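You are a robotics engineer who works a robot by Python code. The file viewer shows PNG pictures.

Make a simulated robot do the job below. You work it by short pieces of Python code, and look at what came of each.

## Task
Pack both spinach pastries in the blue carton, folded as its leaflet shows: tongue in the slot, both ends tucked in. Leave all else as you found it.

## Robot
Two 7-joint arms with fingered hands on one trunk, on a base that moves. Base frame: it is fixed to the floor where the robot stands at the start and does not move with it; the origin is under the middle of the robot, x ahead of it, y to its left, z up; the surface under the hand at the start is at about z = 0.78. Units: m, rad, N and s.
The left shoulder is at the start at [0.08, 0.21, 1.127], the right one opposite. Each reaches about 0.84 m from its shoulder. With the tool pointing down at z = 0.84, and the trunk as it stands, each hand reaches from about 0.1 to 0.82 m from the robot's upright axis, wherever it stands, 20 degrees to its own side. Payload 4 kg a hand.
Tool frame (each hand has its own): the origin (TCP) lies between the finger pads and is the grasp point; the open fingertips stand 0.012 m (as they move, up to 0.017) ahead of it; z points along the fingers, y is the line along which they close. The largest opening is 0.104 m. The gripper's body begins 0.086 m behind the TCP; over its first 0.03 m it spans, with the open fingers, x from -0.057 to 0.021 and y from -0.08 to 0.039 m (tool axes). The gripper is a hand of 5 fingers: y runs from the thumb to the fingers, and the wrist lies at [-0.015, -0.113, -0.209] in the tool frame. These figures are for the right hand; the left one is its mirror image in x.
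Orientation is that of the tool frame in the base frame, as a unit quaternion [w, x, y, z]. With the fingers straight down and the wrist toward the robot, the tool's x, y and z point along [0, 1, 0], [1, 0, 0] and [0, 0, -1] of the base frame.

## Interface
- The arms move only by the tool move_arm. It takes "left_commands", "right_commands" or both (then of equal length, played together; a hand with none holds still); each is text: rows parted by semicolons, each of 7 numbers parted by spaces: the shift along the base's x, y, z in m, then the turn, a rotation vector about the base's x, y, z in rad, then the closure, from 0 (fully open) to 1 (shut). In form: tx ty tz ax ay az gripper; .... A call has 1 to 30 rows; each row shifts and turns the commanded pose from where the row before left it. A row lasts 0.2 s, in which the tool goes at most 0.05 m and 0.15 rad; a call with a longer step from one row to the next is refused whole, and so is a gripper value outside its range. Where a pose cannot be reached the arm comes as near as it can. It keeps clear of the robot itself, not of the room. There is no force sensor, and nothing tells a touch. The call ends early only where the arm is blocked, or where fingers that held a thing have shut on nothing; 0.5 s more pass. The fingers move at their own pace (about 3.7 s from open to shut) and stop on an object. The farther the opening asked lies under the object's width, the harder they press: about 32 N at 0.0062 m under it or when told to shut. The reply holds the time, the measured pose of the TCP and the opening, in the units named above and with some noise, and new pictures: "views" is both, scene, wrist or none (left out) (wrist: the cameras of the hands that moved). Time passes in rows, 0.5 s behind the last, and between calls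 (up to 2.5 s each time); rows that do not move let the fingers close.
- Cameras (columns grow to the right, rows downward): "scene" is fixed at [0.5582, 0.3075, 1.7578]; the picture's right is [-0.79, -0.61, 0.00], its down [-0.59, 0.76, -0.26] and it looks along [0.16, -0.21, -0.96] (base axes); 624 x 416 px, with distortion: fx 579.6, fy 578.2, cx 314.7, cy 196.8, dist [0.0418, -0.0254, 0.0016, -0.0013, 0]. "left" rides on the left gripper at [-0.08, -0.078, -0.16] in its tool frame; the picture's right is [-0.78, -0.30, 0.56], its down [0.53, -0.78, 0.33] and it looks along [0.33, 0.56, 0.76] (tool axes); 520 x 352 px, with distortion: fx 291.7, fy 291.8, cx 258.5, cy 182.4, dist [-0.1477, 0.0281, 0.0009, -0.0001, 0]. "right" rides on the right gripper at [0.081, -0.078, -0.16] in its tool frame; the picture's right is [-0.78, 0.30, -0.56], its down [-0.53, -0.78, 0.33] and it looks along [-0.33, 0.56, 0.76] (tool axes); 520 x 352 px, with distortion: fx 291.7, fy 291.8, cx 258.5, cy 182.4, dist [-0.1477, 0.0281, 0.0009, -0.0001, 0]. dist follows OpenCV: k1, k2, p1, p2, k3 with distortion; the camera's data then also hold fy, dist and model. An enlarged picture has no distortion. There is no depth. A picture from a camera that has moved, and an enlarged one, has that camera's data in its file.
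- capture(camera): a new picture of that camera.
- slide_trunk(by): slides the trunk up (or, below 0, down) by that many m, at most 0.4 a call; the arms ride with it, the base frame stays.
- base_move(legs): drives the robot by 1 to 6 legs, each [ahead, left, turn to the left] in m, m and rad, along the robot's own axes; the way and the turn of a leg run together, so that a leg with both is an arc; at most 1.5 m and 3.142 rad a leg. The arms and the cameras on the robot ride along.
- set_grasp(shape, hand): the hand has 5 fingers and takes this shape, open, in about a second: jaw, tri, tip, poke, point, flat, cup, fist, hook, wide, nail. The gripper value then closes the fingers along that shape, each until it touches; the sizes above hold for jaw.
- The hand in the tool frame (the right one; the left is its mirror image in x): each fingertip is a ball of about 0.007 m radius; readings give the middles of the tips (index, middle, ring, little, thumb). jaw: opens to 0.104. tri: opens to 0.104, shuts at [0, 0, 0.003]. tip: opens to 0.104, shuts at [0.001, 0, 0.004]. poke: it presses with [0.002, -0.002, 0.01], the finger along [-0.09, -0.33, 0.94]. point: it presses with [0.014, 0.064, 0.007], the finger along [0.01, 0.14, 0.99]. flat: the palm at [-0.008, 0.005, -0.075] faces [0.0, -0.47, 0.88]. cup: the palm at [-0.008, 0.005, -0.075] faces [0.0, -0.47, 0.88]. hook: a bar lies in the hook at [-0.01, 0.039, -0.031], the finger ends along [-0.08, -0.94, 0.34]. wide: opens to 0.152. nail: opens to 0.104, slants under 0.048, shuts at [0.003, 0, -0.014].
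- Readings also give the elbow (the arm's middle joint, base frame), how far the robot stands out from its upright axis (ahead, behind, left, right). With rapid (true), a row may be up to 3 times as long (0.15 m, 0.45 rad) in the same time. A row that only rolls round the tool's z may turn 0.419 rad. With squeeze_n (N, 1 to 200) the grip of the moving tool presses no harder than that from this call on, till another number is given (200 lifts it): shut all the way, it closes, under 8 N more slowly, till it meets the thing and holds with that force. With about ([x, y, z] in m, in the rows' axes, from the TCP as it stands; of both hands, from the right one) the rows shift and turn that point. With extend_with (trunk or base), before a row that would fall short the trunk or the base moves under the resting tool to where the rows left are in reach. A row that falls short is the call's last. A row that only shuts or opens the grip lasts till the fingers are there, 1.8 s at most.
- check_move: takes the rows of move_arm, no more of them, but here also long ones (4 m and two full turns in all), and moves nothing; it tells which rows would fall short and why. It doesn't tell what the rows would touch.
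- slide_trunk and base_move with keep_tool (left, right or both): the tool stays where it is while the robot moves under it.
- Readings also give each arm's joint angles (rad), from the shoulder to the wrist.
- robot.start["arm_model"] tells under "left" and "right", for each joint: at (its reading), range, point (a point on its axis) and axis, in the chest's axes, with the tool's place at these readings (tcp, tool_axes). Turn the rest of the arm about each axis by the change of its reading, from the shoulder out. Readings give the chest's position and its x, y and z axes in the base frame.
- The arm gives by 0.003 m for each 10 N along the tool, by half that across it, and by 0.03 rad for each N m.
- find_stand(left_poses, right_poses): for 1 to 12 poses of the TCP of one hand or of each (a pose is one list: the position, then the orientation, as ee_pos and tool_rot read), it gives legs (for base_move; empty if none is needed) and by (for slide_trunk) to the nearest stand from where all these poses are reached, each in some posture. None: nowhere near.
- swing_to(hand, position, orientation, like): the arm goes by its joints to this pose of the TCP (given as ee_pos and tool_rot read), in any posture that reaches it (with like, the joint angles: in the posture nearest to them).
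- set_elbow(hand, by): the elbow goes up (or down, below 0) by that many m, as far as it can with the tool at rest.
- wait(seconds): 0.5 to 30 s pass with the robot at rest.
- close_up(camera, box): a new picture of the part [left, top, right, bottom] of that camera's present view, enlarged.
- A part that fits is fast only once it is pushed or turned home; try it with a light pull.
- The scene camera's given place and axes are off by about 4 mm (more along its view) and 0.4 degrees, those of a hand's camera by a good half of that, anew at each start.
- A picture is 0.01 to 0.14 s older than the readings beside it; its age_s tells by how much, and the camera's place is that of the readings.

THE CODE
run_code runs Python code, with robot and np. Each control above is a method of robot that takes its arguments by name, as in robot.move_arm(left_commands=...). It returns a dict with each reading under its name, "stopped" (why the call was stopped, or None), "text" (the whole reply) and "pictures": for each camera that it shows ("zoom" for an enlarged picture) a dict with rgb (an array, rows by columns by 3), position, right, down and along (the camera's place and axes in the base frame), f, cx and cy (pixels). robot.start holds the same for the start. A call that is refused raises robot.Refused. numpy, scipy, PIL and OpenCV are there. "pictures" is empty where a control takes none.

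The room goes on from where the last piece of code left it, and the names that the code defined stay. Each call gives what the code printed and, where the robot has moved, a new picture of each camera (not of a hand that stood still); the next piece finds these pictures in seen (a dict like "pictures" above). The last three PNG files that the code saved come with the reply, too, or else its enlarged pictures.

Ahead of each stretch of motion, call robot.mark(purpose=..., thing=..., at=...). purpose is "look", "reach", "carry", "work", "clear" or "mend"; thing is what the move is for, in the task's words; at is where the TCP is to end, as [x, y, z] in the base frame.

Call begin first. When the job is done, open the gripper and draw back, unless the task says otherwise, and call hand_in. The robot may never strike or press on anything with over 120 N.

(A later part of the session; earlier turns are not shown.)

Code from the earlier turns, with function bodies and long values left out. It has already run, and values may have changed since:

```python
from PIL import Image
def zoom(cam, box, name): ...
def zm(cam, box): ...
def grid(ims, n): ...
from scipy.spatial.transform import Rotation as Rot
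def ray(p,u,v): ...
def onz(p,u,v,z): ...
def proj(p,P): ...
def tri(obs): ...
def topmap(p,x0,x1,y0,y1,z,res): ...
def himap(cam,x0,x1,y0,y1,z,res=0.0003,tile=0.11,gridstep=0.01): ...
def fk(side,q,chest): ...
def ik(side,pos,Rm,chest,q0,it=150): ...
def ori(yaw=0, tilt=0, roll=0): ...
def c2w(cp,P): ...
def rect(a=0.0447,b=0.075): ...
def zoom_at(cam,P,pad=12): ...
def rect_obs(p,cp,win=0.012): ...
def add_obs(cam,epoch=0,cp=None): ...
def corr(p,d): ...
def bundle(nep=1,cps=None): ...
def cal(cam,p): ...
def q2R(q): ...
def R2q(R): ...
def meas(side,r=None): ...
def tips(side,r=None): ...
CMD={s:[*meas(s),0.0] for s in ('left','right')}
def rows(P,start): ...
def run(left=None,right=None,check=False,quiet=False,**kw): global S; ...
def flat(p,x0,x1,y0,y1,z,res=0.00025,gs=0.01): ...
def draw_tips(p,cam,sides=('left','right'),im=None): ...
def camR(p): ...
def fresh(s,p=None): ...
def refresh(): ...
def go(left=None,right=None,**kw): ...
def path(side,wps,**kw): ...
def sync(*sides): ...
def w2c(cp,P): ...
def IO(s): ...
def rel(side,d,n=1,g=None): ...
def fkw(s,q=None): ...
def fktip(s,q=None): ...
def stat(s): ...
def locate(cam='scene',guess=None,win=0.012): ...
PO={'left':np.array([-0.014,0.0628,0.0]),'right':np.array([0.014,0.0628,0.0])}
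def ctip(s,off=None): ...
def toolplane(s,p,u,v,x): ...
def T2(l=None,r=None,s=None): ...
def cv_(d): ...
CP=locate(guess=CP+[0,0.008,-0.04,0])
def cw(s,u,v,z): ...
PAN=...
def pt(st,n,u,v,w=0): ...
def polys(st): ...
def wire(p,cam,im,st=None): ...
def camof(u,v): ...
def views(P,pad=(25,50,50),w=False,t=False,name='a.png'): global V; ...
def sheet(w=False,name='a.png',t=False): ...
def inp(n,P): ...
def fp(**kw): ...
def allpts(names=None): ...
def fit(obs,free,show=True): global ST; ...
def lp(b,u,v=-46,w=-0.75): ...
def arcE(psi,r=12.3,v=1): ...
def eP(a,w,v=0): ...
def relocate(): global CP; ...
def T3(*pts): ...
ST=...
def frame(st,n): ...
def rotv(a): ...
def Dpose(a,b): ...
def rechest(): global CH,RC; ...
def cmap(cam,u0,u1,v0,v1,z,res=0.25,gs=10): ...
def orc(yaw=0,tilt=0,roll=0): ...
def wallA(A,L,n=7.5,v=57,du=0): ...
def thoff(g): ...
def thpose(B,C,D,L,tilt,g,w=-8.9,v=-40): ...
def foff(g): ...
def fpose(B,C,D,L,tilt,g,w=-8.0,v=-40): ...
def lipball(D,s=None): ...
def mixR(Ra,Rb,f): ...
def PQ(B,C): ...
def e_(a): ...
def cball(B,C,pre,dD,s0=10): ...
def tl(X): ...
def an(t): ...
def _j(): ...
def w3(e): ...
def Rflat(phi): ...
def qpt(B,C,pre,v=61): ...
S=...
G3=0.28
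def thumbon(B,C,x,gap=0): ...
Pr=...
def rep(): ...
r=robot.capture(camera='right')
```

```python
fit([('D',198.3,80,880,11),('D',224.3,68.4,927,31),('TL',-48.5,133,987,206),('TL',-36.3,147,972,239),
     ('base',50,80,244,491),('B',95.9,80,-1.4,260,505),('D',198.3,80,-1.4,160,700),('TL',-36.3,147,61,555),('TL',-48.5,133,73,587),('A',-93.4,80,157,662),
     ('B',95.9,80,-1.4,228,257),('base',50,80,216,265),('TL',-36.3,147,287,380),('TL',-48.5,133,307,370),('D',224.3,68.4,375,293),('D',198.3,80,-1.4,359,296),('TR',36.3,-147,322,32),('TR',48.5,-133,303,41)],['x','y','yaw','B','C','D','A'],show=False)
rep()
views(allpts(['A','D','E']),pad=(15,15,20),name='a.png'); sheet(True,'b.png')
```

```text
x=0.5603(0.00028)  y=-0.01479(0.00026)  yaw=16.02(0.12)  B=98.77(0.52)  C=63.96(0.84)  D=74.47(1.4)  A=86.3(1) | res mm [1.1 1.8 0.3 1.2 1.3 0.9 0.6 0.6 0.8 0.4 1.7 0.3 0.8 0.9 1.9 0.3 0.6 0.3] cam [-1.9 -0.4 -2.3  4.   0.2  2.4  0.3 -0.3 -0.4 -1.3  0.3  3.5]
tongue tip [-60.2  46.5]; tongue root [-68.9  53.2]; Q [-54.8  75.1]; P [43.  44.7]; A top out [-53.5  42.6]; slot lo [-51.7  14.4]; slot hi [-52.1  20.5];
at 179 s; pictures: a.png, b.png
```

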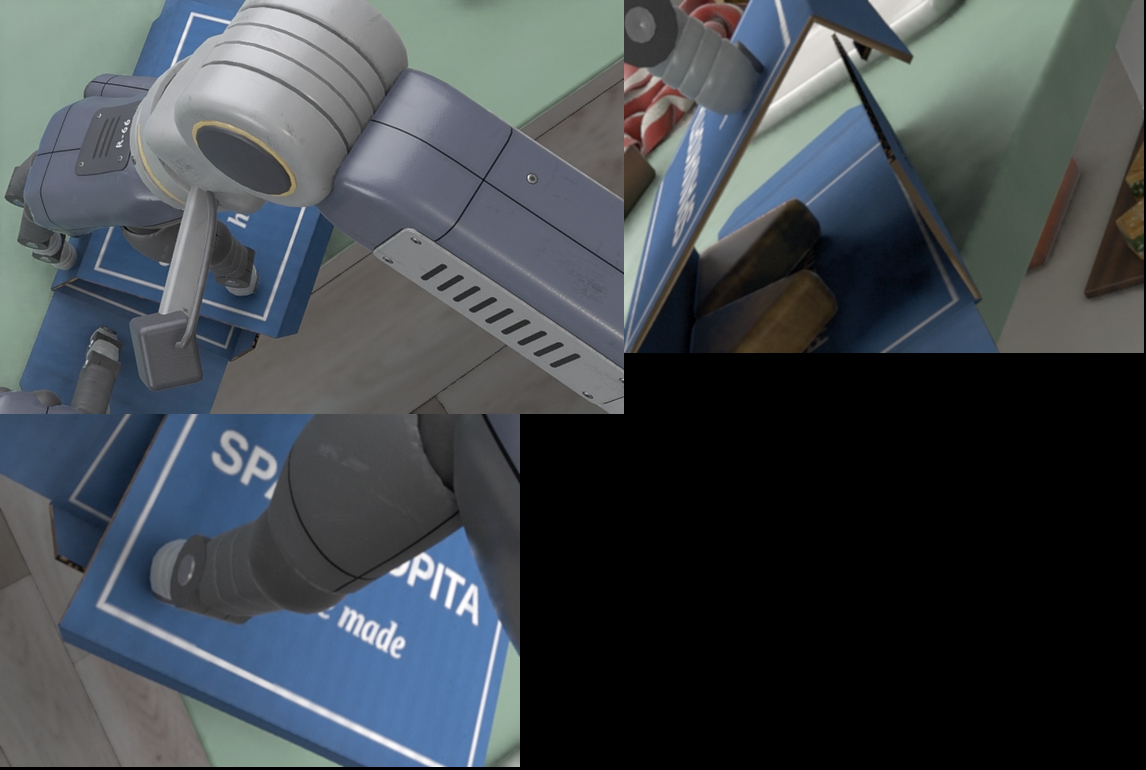

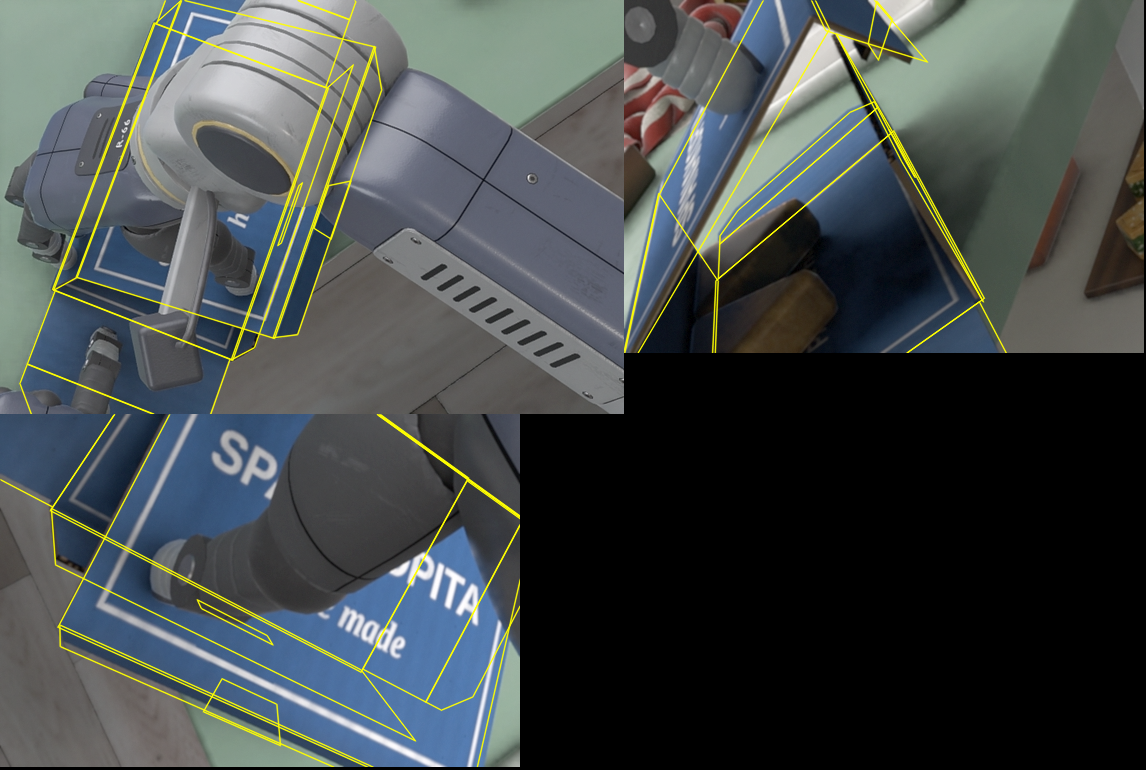

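```python
ST['D']=79
vax=cv_([0,1,0])
Rn=rotv(14.5)@CMD['right'][1]
Pr=path('right',[(None,mixR(CMD['right'][1],Rn,k/4),None) for k in range(1,5)],off=foff(G3))
print(w2c(CP,Pr[-1][0]+Pr[-1][1]@thoff(G3))*1e3); r=run(right=Pr,check=True)
if 'every row is in reach' in r['text']:
    robot.mark(purpose='work',thing='lid of the blue carton',at=list(map(float,Pr[-1][0])))
    go(right=Pr)
    ST.update(C=80)
    views(allpts(['A','D','E','C']),pad=(25,15,20),name='a.png'); sheet(True,'b.png',True)
    for s in ('right',): print(s,(w2c(CP,tips(s))*1e3).round(1))
```

```text
[[-40.0641  60.8492  55.061 ]]
every row is in reach
right fingertips at the last pose, as now bent (base frame): [[0.59, 0.068, 0.817], [0.594, 0.051, 0.817], [0.562, 0.025, 0.888], [0.566, 0.014, 0.894], [0.507, 0.033, 0.838]]
right t 180.0 cmd tip [0.5871 0.0674 0.8156] | cam-cmd [1.1 1.5 1.1] | fk-cmd [-0.7  0.3  3.5] | idx [0.009, 0.0449, 0.0044] th [0.0006, -0.0455, 0.0027] w 0.0752 chest [-0.1 -0.1 -0.1]
right [[ 49.9  72.7  35.6]
 [ 49.5  54.7  35.9]
 [ 13.4  38.  105.1]
 [ 13.5  26.3 111.9]
 [-37.7  62.3  57.1]]
at 180 s; pictures: scene, right, left, a.png, b.png
```

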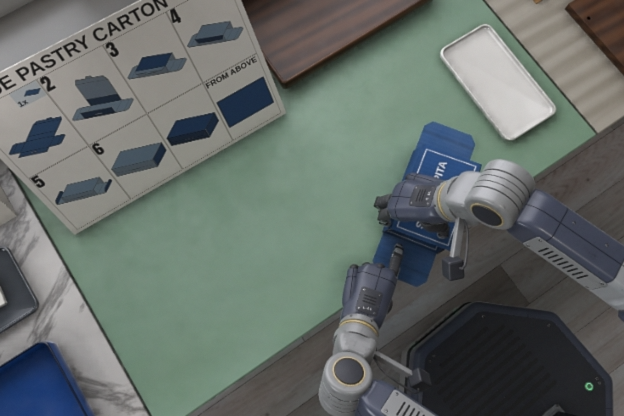

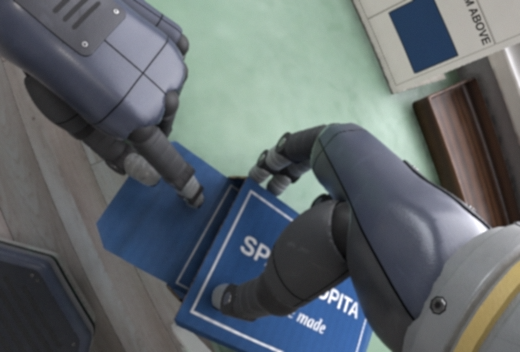

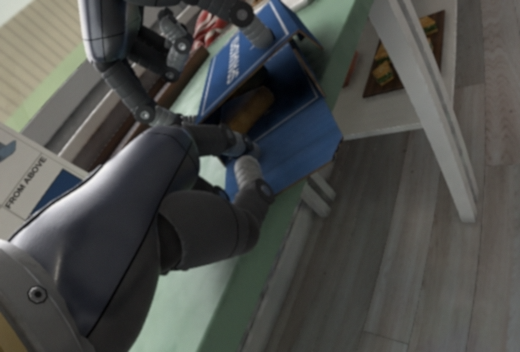

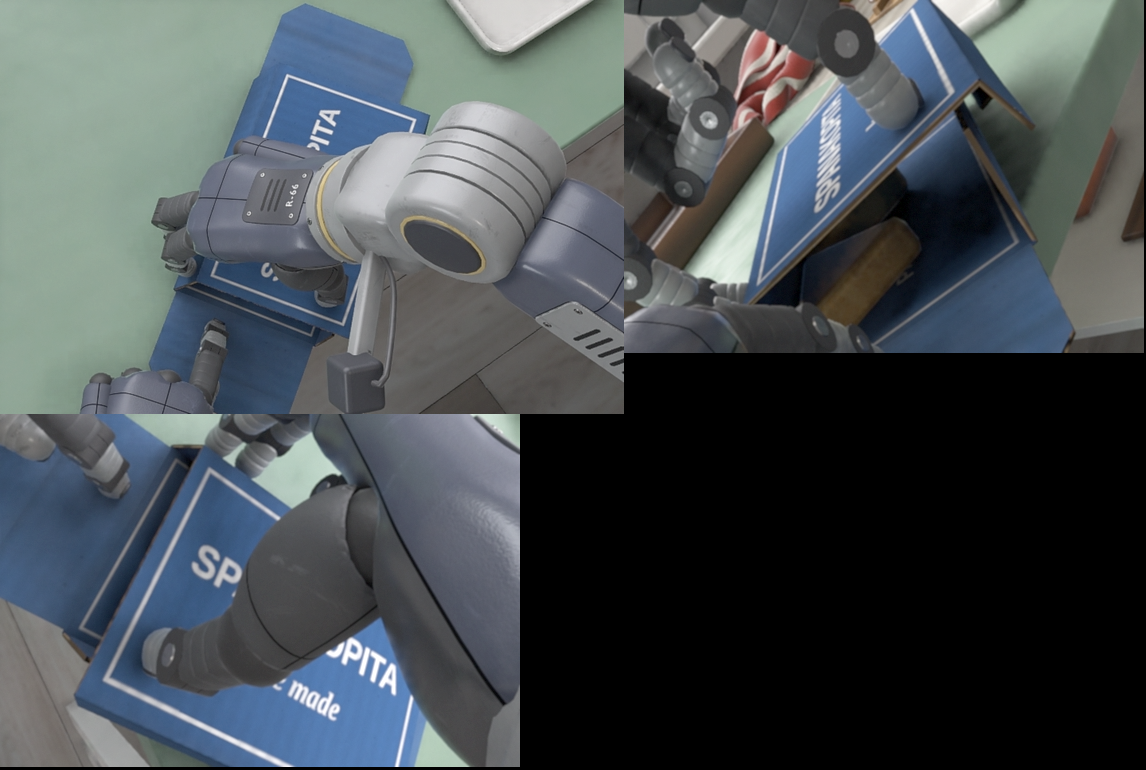

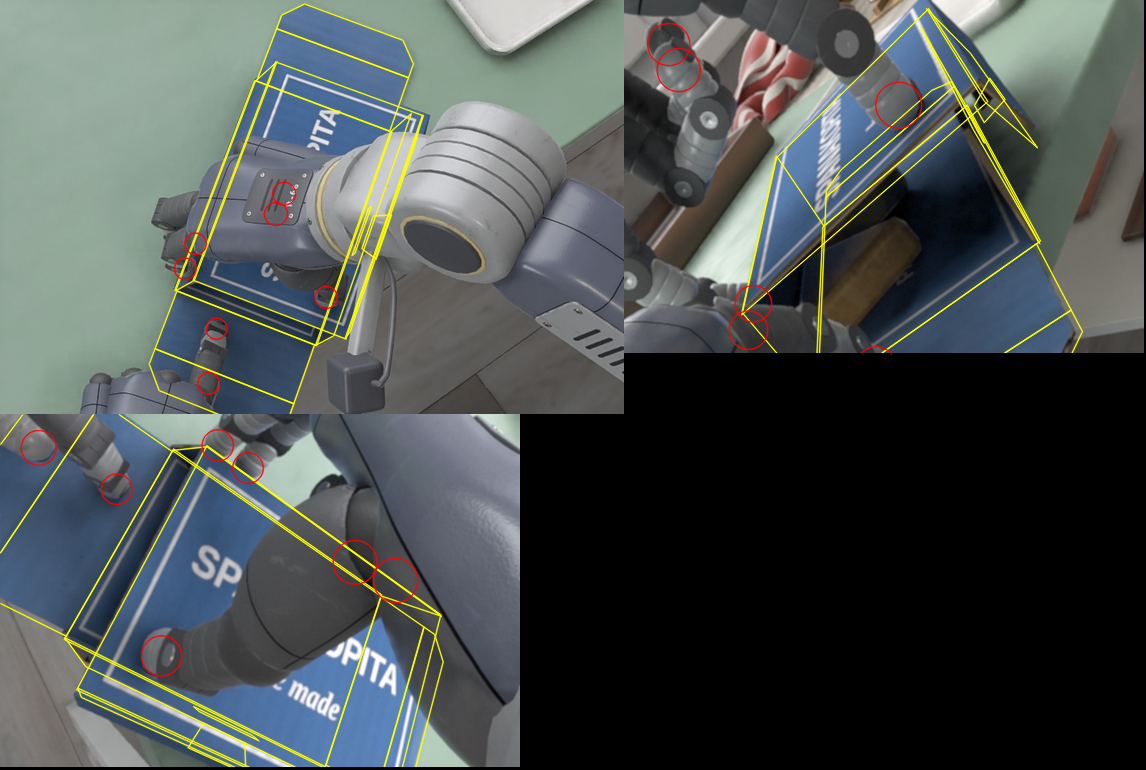

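```python
fit([('C',197.6,80,978,88),('D',224.3,68.4,1030,129),('A',-93.4,80,965,133),('base',-50,80,1035,242),('C',95.9,-80,-1.4,776,151),
     ('base',50,80,172,447),('C',95.9,80,-1.4,204,447),('C',198.3,80,-1.4,76,692),('A',-93.4,80,-1.4,84,660),
     ('C',95.9,80,-1.4,196,279),('base',50,80,176,290),('TR',36.3,-147,305,3),('TR',48.5,-133,281,16),('TR',-36.3,-147,403,40),('TR',-48.5,-133,414,64),('D',224.3,-68.4,-1.4,431,114),('C',198.3,80,-1.4,349,338)],['x','y','yaw','B','C','D','A'],show=True)
rep()
```

```text
x=0.56(0.00032)  y=-0.01732(0.00027)  yaw=16.55(0.13)  B=98.88(0.59)  C=74.63(0.74)  D=80.12(1.4)  A=89.95(0.85) | res mm [ 2.9  2.1  2.1  1.8  1.6  1.1  1.1  1.7  0.2  1.   1.8  1.5  2.7  2.6  2.9 16.5  4.3] cam [ -0.7  -3.1  -3.6  -8.9   6.6 -13.    2.9   2.2  -1.1  -1.7  -2.2  -8.1]
tongue tip [-55.9  27.3]; tongue root [-66.2  31.3]; Q [-58.8  56.2]; P [42.9 44.6]; A top out [-50.7  42.7]; slot lo [-50.7  14.5]; slot hi [-50.7  20.6];
at 180 s; pictures: b.png
```

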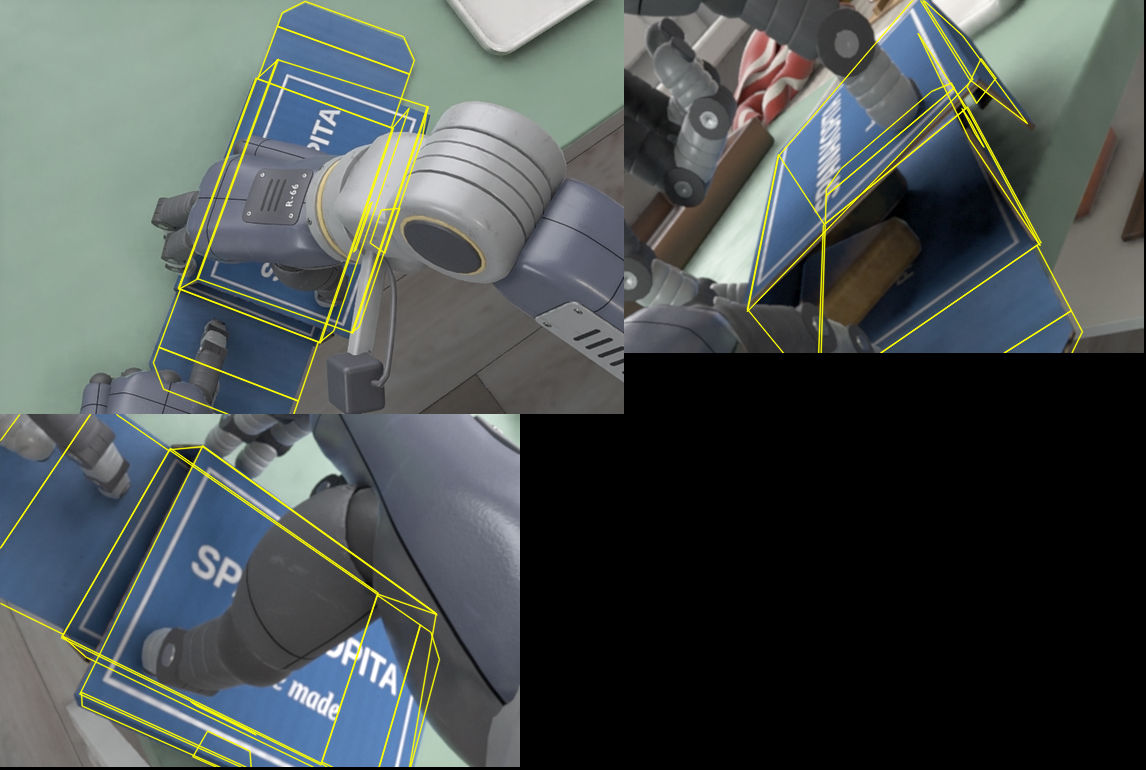

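```python
views(allpts(['A','D','E','C']) if False else np.vstack([[pt(dict(ST,x=0.5603,y=-0.01479,yaw=16.02,B=98.77,C=80,D=79,A=86.3),n,*p) for p in PAN[n][3]] for n in 'ADEC']),pad=(25,15,20),name='a.png')
fit([('C',197.6,80,978,88),('D',224.3,68.4,1030,129),('A',-93.4,80,965,133),('base',-50,80,1035,242),('C',95.9,-80,-1.4,776,151),
     ('base',50,80,172,447),('C',95.9,80,-1.4,204,447),('C',198.3,80,-1.4,76,692),('A',-93.4,80,-1.4,84,660),
     ('C',95.9,80,-1.4,196,279),('base',50,80,176,290),('TR',36.3,-147,305,3),('TR',48.5,-133,281,16),('TR',-36.3,-147,403,40),('TR',-48.5,-133,414,64),('C',198.3,-80,-1.4,428,112),('C',198.3,80,-1.4,349,338)],['x','y','yaw','B','C','D','A'],show=True)
rep()
```

```text
x=0.5601(0.00032)  y=-0.01501(0.00027)  yaw=15.91(0.12)  B=100.7(0.54)  C=75.26(0.67)  D=79.98(1.7)  A=88.55(0.84) | res mm [0.6 0.6 0.2 0.6 0.5 0.1 0.5 0.3 0.2 0.7 1.  0.4 1.2 0.1 0.4 0.8 0.5] cam [ 1.  -0.3 -1.3 -3.2  1.1 -3.1  1.   0.8 -1.7 -0.8  0.1 -1.7]
tongue tip [-56.6  22.8]; tongue root [-67.   26.4]; Q [-60.7  51.6]; P [41.5 44.4]; A top out [-51.8  42.7]; slot lo [-51.1  14.5]; slot hi [-51.2  20.6];
at 180 s; pictures: a.png, b.png
```

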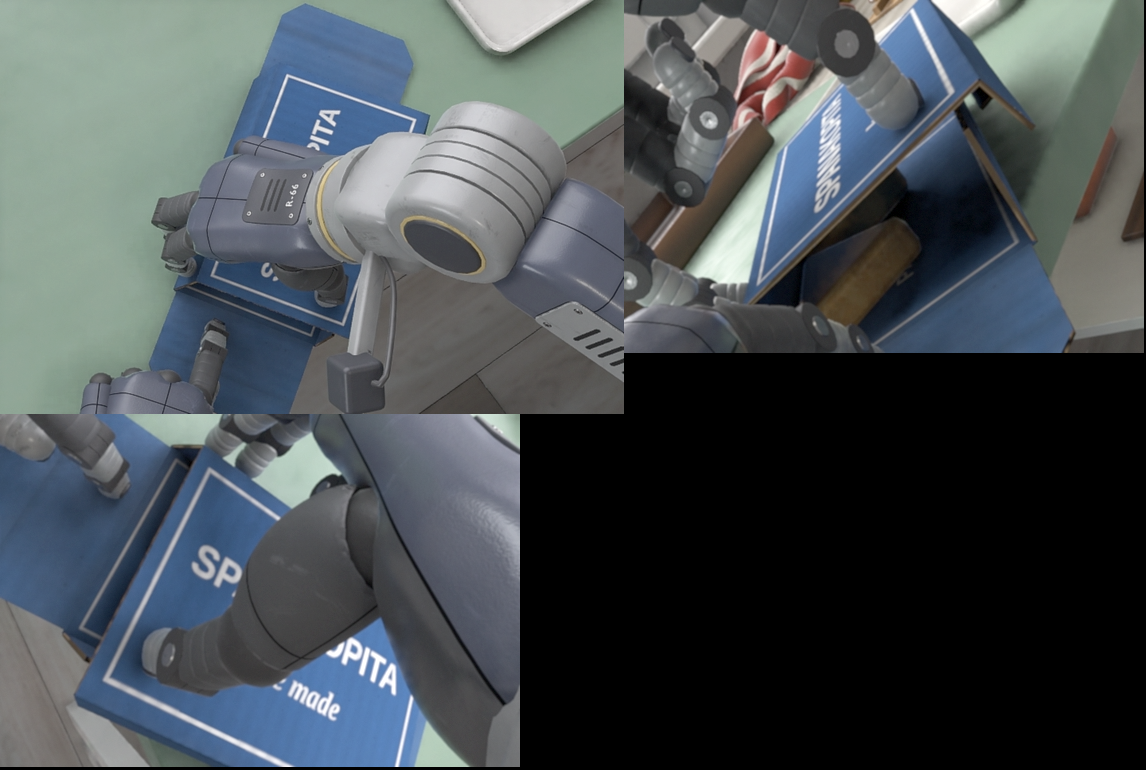

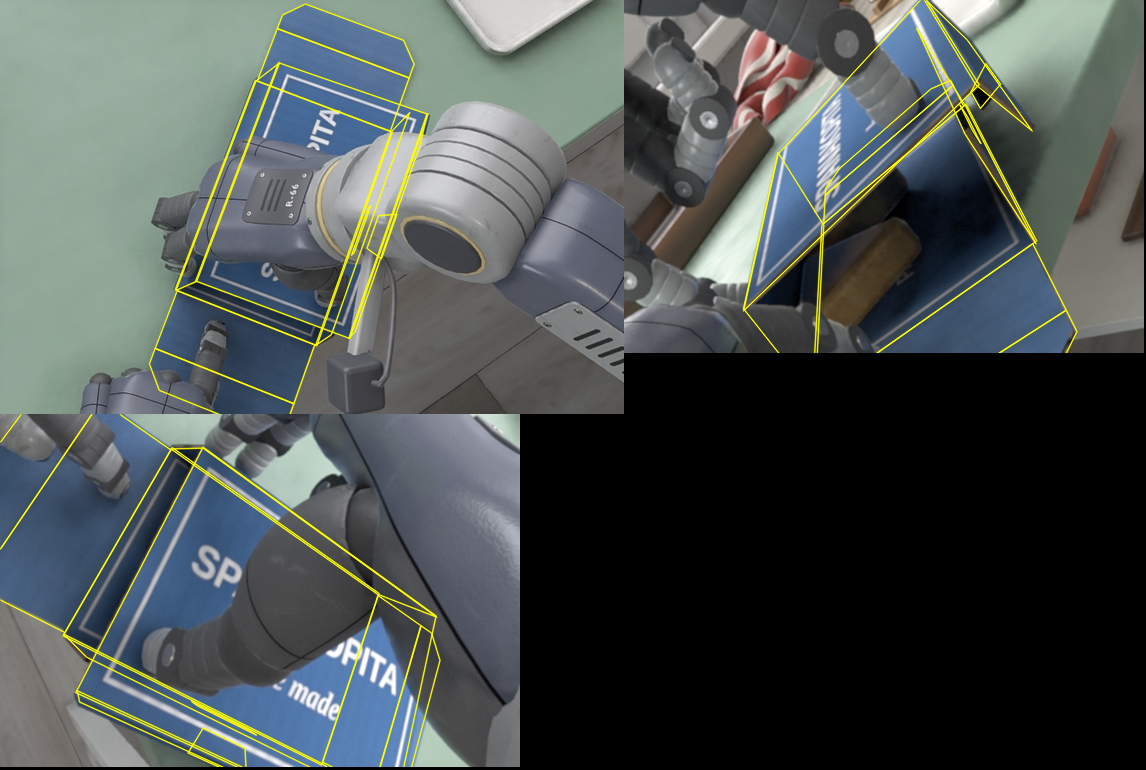

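```python
p0=CMD['right'][0]
Pr=path('right',[(p0+cv_(np.array(d)/1e3),None,None,0.003) for d in ((3,0,-4.6),(8,0,-4.8),(10.5,0,-5.5))])
robot.mark(purpose='work',thing='tongue of the blue carton',at=list(map(float,Pr[-1][0])))
go(right=Pr)
ST.update(B=91,C=89)
views(allpts(['A','D','E','C']),pad=(25,15,20),name='a.png'); sheet(True,'b.png',True)
zz=zoom_at('left',allpts(['A','D','E']),10); Image.fromarray((255*(zz['rgb']/255.)**0.55).astype(np.uint8)).resize((1040,704),Image.LANCZOS).save('c.png')
```

```text
STOPPED stopped in row 1 (right hand): the held thing left the tool; the commanded pose is now the measured one
clock: 181.0
left_ee_pos: [0.542, 0.142, 0.7681]
left_tool_rot: [0.165, 0.972, 0.167, 0.028]
left_grip_width: 0.0962
left_shape: point
left_fingertips: [[-0.0138, 0.0604, 0.0013], [0.0083, -0.0067, -0.0584], [0.0251, -0.0092, -0.0628], [0.0373, -0.0096, -0.0672], [-0.0179, 0.0311, -0.027]]
left_joint angles: [0.241, 0.009, 0.101, 1.335, 1.019, -1.239, -1.632]
left_elbow: [0.1999, 0.2866, 0.9788]
right_ee_pos: [0.5489, 0.0455, 0.8313]
right_tool_rot: [-0.065, 0.589, 0.801, -0.091]
right_grip_width: 0.0759
right_shape: tri
right_fingertips: [[0.009, 0.0449, 0.0044], [-0.009, 0.044, 0.0043], [-0.0252, -0.0068, -0.0551], [-0.0369, -0.0084, -0.0616], [-0.0003, -0.0451, 0.0037]]
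right_joint angles: [-1.147, 0.557, 0.887, 1.295, -0.319, -1.251, -0.264]
right_elbow: [0.1911, 0.0043, 1.0149]
right joints allow a turn about the tool's z of: [1.745, -1.571]
trunk travel left (down, up): [-0.652, 0.188]
robot x, y, heading: [0.0906, 0.1071, -0.251]
stands out: [0.538, 0.27, 0.364, 0.297]
chest position: [0.0902, 0.1045, 1.2774]
chest axes: [[0.9688, -0.248, -0.0017], [0.248, 0.9688, -0.0006], [0.0018, 0.0002, 1.0]]
stopped in row 1 (right hand): the held thing left the tool; the commanded pose is now the measured one
Traceback (most recent call last):
  File "code126", line 4, in <module>
    go(right=Pr)
    ~~^^^^^^^^^^
  File "code17", line 15, in go
    _run(left=left,right=right,quiet=True,**kw); refresh()
    ~~~~^^^^^^^^^^^^^^^^^^^^^^^^^^^^^^^^^^^^^^^
  File "code12", line 41, in run
    raise RuntimeError('stopped')
RuntimeError: stopped
at 181 s; pictures: scene, left
```

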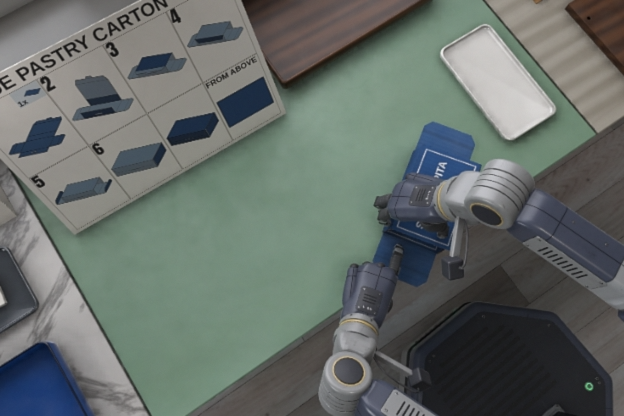

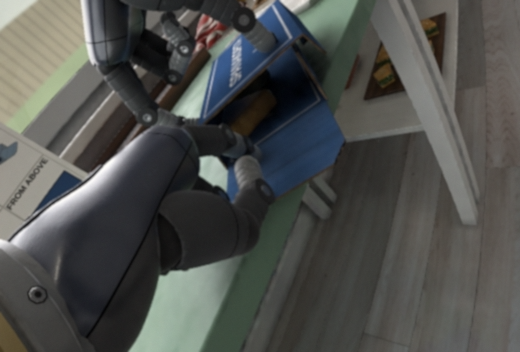

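```python
refresh(); stat('left'); stat('right'); print(p0, CMD['right'][0], meas('right')[0])
PV=allpts(['A','D','E','C'])
views(PV,pad=(25,15,20),name='a.png'); sheet(True,'b.png',True)
```

```text
left t 181.0 cmd tip [0.5488 0.084  0.7808] | cam-cmd [-0.5 -1.6  5.8] | fk-cmd [-1.6  0.5  8.3] | idx [-0.0138, 0.0604, 0.0013] th [-0.0179, 0.0311, -0.027] w 0.0962 chest [ 0.4 -0.7  0. ]
right t 181.0 cmd tip [0.5871 0.0668 0.817 ] | cam-cmd [ 1.3  1.7 -0.6] | fk-cmd [-0.5  1.2  2.1] | idx [0.009, 0.0449, 0.0044] th [-0.0003, -0.0451, 0.0037] w 0.0759 chest [ 0.4 -0.7  0. ]
[0.5488 0.0461 0.8297] [0.5489 0.0455 0.8313] [0.5502 0.0472 0.8307]
at 181 s; pictures: a.png, b.png
```

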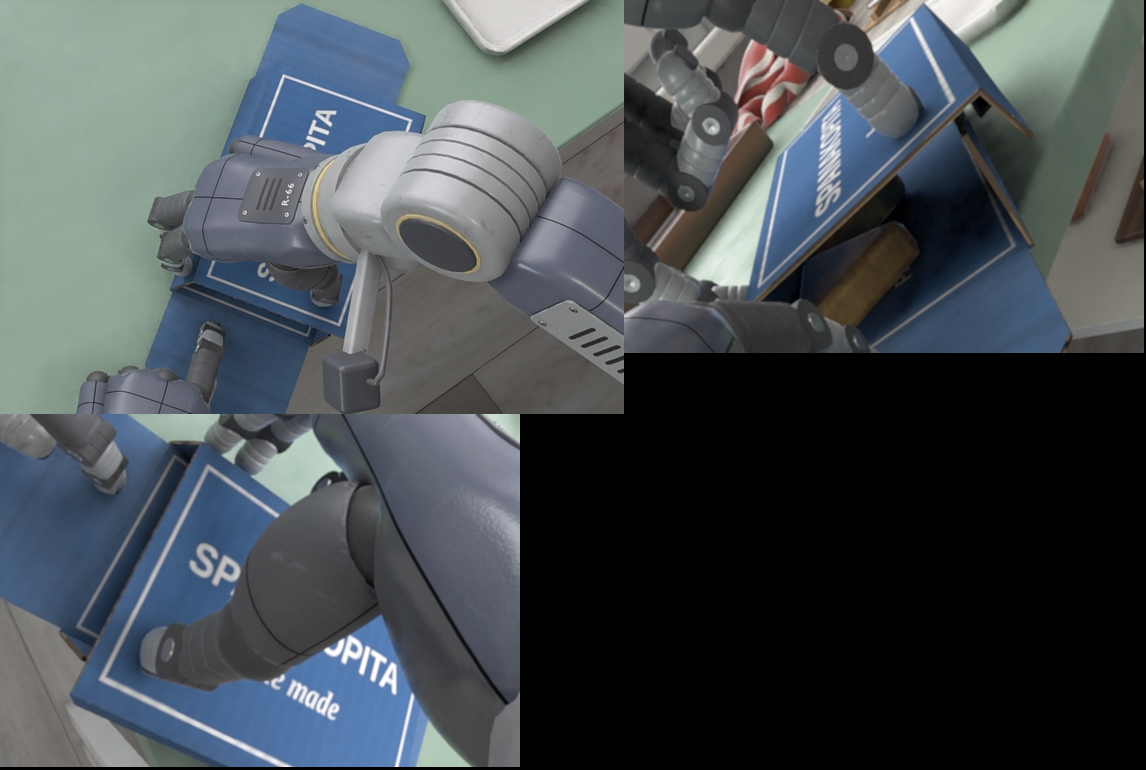

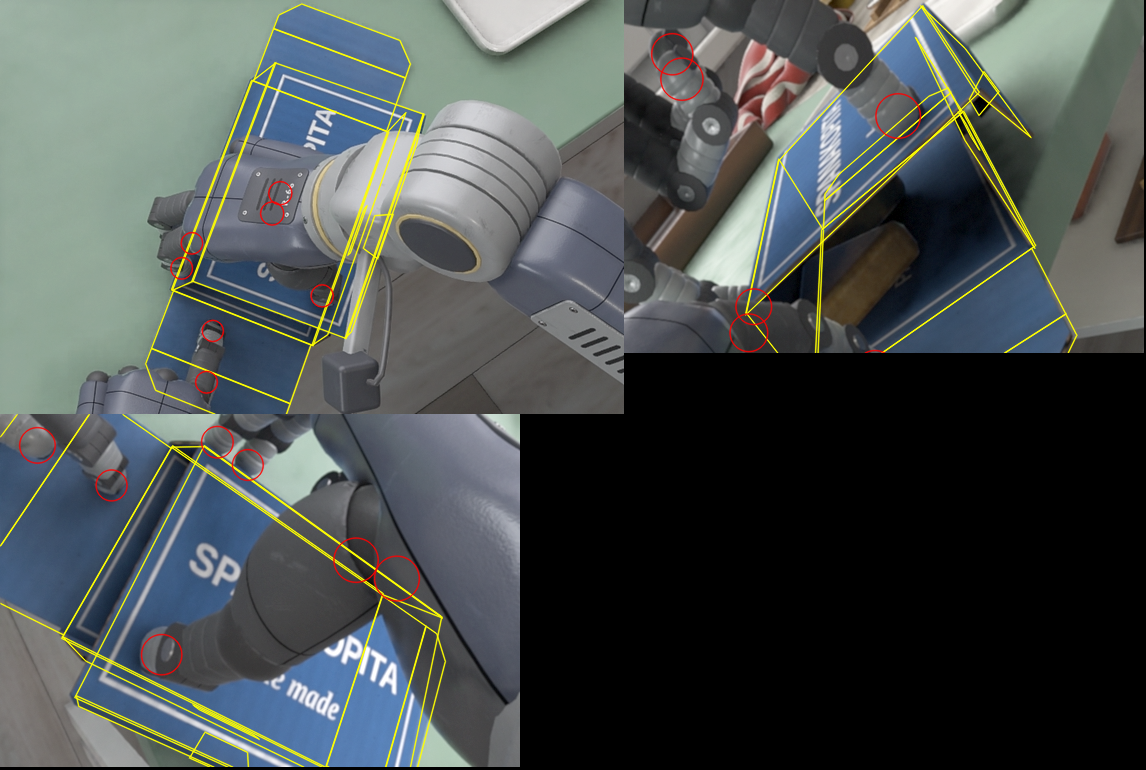

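```python
def cmdtips():
    r=robot.check_move(left_commands='0 0 0 0 0 0 %g'%CMD['left'][2],right_commands='0 0 0 0 0 0 %g'%CMD['right'][2]); print(r['text'])
    for s in ('left','right'): print(s,(CMD[s][0]+np.array(S[s+'_fingertips'])@CMD[s][1].T).round(4).tolist())
cmdtips()
```

```text
every row is in reach
left fingertips at the last pose, as now bent (base frame): [[0.547, 0.084, 0.785], [0.541, 0.17, 0.819], [0.555, 0.178, 0.823], [0.566, 0.185, 0.826], [0.531, 0.117, 0.802]]
right fingertips at the last pose, as now bent (base frame): [[0.588, 0.067, 0.817], [0.593, 0.05, 0.818], [0.562, 0.024, 0.886], [0.566, 0.013, 0.893], [0.507, 0.033, 0.838]]
left [[0.5488, 0.084, 0.7808], [0.5424, 0.1683, 0.8182], [0.557, 0.1774, 0.8217], [0.5679, 0.183, 0.8258], [0.5328, 0.1168, 0.7993]]
right [[0.5871, 0.0668, 0.817], [0.5916, 0.0494, 0.8174], [0.5617, 0.0233, 0.8866], [0.5651, 0.0121, 0.8933], [0.5062, 0.0319, 0.8377]]
at 181 s; pictures: scene
```

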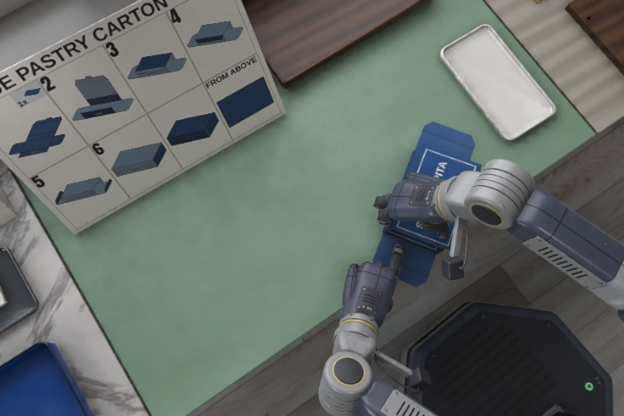

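```python
import re,ast
def sync(n=8):
    acc={'left':[],'right':[]}
    for k in range(n):
        d=(k+0.5)/n*0.001-0.0005
        t=robot.check_move(**{s+'_commands':'%f %f %f 0 0 0 %g'%(d,d,d,CMD[s][2]) for s in acc})['text']
        for s in acc: acc[s].append(np.array(ast.literal_eval(re.search(s+r' fingertips[^\[]*(\[\[.*?\]\])',t).group(1)))-d)
    for s in acc:
        Wp=np.mean(acc[s],0); Lp=np.array(S[s+'_fingertips']); Rr,e=Rot.align_vectors(Wp-Wp.mean(0),Lp-Lp.mean(0)); Rr=Rr.as_matrix(); p=Wp.mean(0)-Rr@Lp.mean(0)
        print(s,'dp',((p-CMD[s][0])*1e3).round(1),'dR',np.degrees(Rot.from_matrix(Rr@CMD[s][1].T).as_rotvec()).round(2),'err',round(e*1e3,2)); CMD[s]=[p,Rr,CMD[s][2]]
sync()
p1=CMD['right'][0]; print((w2c(CP,p1)-w2c(CP,p0))*1e3, w2c(CP,ctip('right',thoff(G3)))*1e3)
Pr=path('right',[(p1+cv_(np.array(d)/1e3),None,None,0.003) for d in ((2.5,0,-4.2),(7.5,0,-4.4),(10,0,-5.1))])
Pl=rel('left',[0,0,-0.0025],n=1)
robot.mark(purpose='work',thing='tongue of the blue carton',at=list(map(float,Pr[-1][0])))
go(right=Pr,left=Pl)
ST.update(B=91,C=89)
views(PV,pad=(25,15,20),name='a.png'); sheet(True,'b.png',True)
zz=zoom_at('left',allpts(['A','D','E']),10); Image.fromarray((255*(zz['rgb']/255.)**0.55).astype(np.uint8)).resize((1040,704),Image.LANCZOS).save('c.png')
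```

```text
left dp [-0.6 -0.4  1.6] dR [-1.93 -1.4  -0.55] err 1.05
right dp [0.9 0.6 0.2] dR [ 0.09  0.05 -0.23] err 0.65
[[ 0.9281 -0.237   1.7833]] [[-38.957   60.8497  57.1228]]
left t 182.6 cmd tip [0.5475 0.0816 0.7845] | cam-cmd [0.7 0.3 2.8] | fk-cmd [-0.3  1.5  5.3] | idx [-0.0144, 0.0635, -0.0003] th [-0.0179, 0.0311, -0.027] w 0.0 chest [-0.1 -0.3  0.1]
right t 182.6 cmd tip [0.597  0.0703 0.8131] | cam-cmd [-0.4 -0.5 -0.1] | fk-cmd [-1.8  1.2  2.4] | idx [0.0094, 0.0441, 0.0035] th [0.0, -0.0458, 0.0035] w 0.0751 chest [-0.1 -0.3  0.1]
at 183 s; pictures: scene, right, left, a.png, b.png, c.png
```

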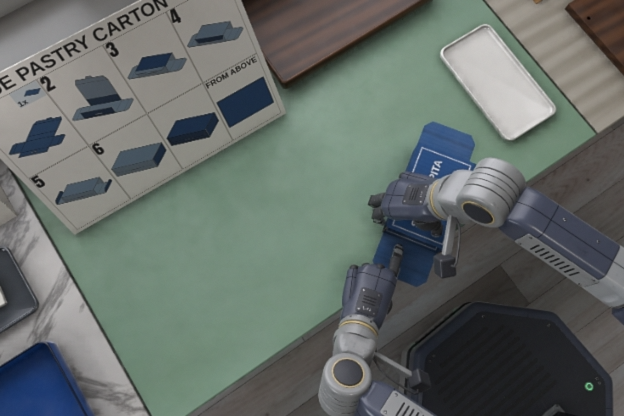

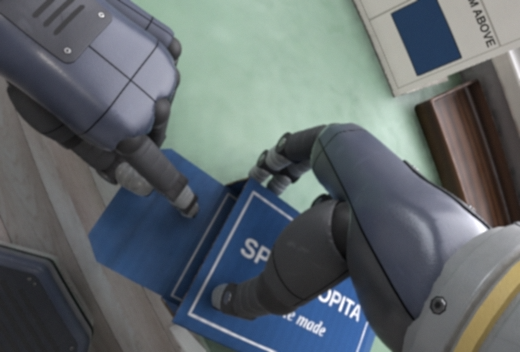

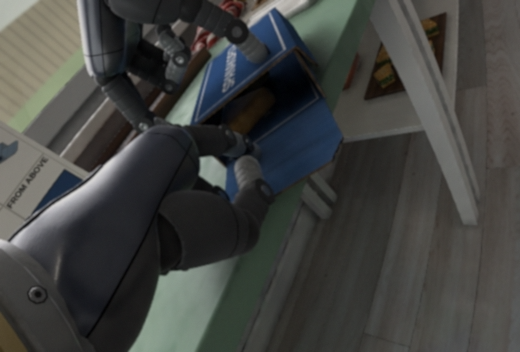

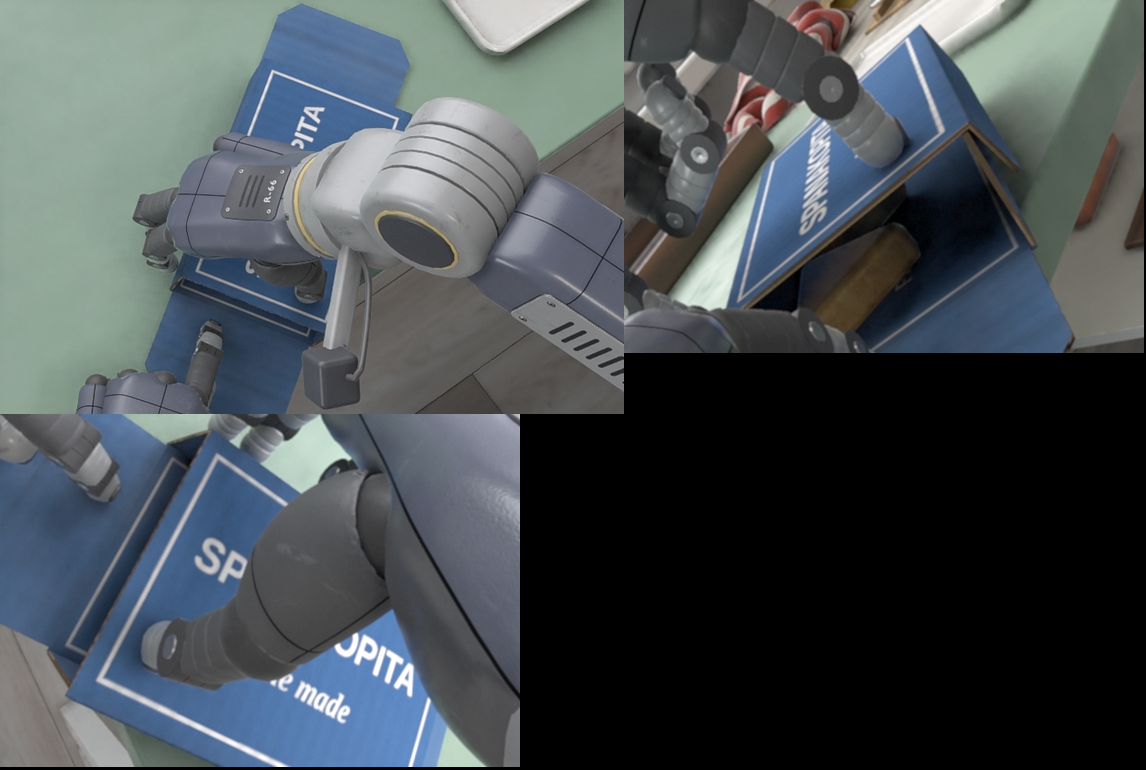

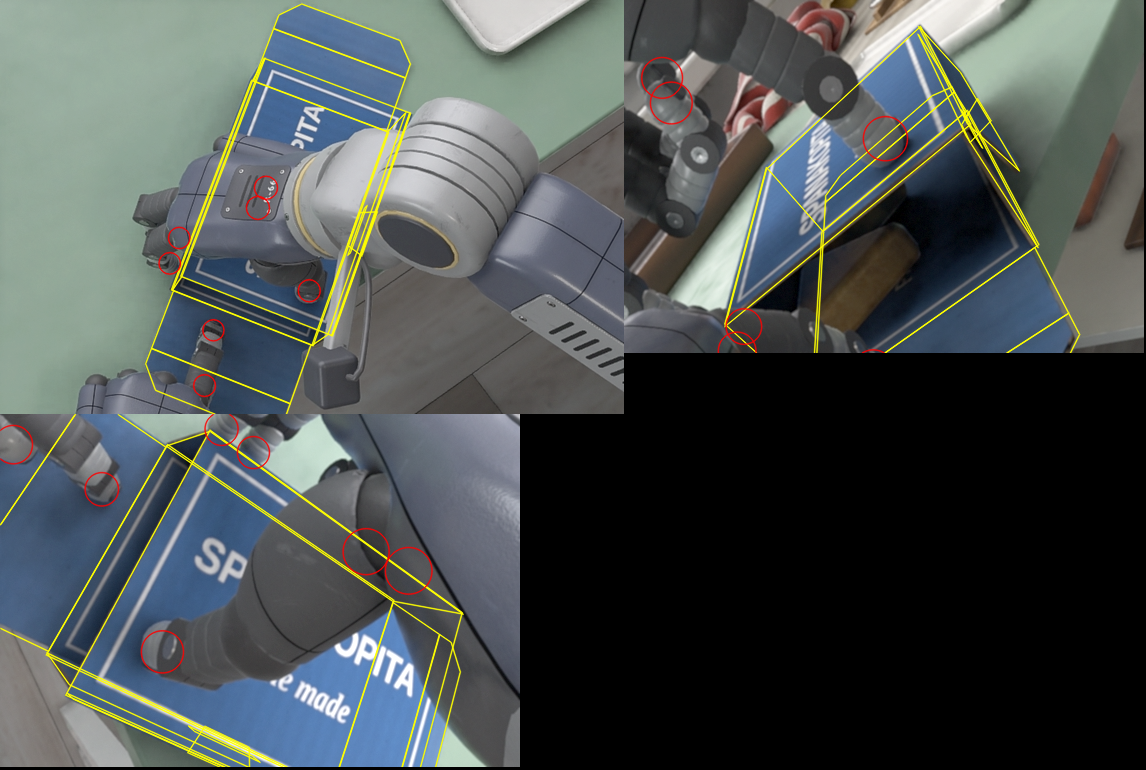

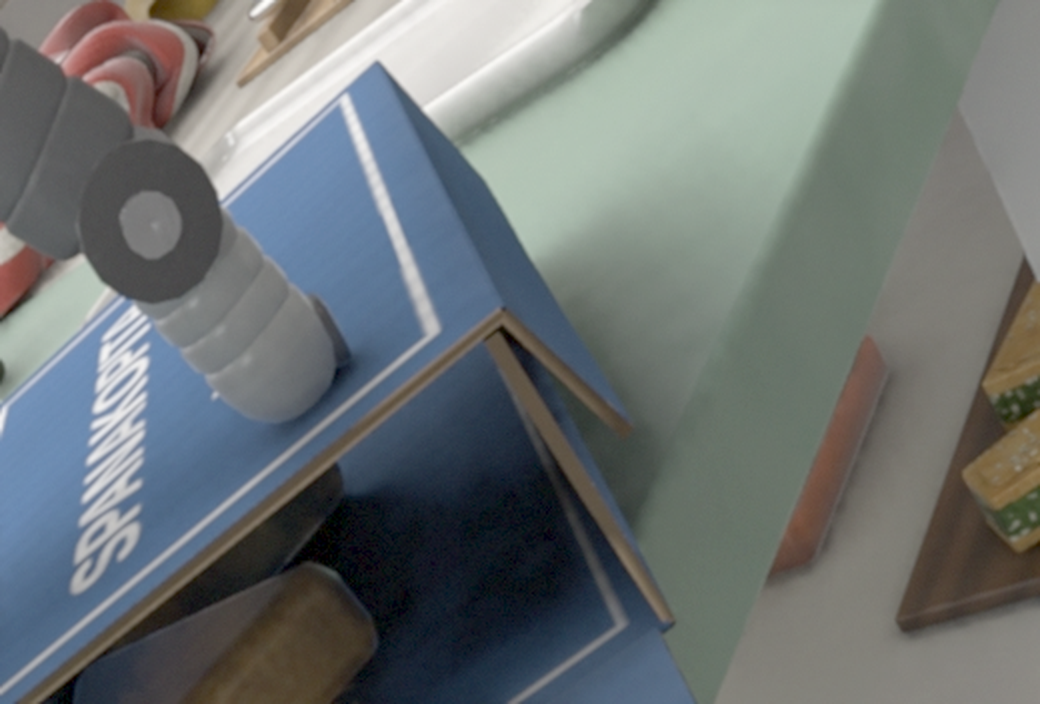

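```python
vax=cv_([0,1,0]); RH3=rotv(22)@orc(-88,-17)
Ra=CMD['left'][1]
Pl=path('left',[(cw('left',14,99,18),None,None),(cw('left',-25,103,28),mixR(Ra,RH3,.35),None,.045),(cw('left',-66,98,29),mixR(Ra,RH3,.7),None,.045),(cw('left',-76,78,28),RH3,None),(cw('left',-70,61,27),None,None),(cw('left',-63,60,27),None,None),(cw('left',-58,60,27),None,None,0.003)],off=PO['left'])
print((w2c(CP,Pl[-1][0]+np.array(S['left_fingertips'])@Pl[-1][1].T)*1e3).round(0)); r=run(left=Pl,check=True)
if 'every row is in reach' in r['text']:
    robot.mark(purpose='work',thing='tongue of the blue carton',at=list(map(float,Pl[-1][0])))
    go(left=Pl)
    ST.update(D=89,A=89.5)
    views(PV,pad=(25,15,20),name='a.png'); sheet(True,'b.png',True)
```

```text
[[-58.  60.  27.]
 [-53. 145.  67.]
 [-39. 149.  77.]
 [-29. 151.  85.]
 [-69.  99.  40.]]
every row is in reach
left fingertips at the last pose, as now bent (base frame): [[0.488, 0.027, 0.808], [0.47, 0.11, 0.849], [0.481, 0.117, 0.858], [0.49, 0.122, 0.866], [0.467, 0.061, 0.822]]
left t 184.8 cmd tip [0.4871 0.0265 0.8075] | cam-cmd [ 0.4 -1.5  0.7] | fk-cmd [-1.4 -0.1  2.8] | idx [-0.0152, 0.0632, 0.0004] th [-0.0179, 0.0311, -0.027] w 0.0 chest [ 0.1 -0.6  0. ]
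at 185 s; pictures: scene, left, a.png, b.png
```

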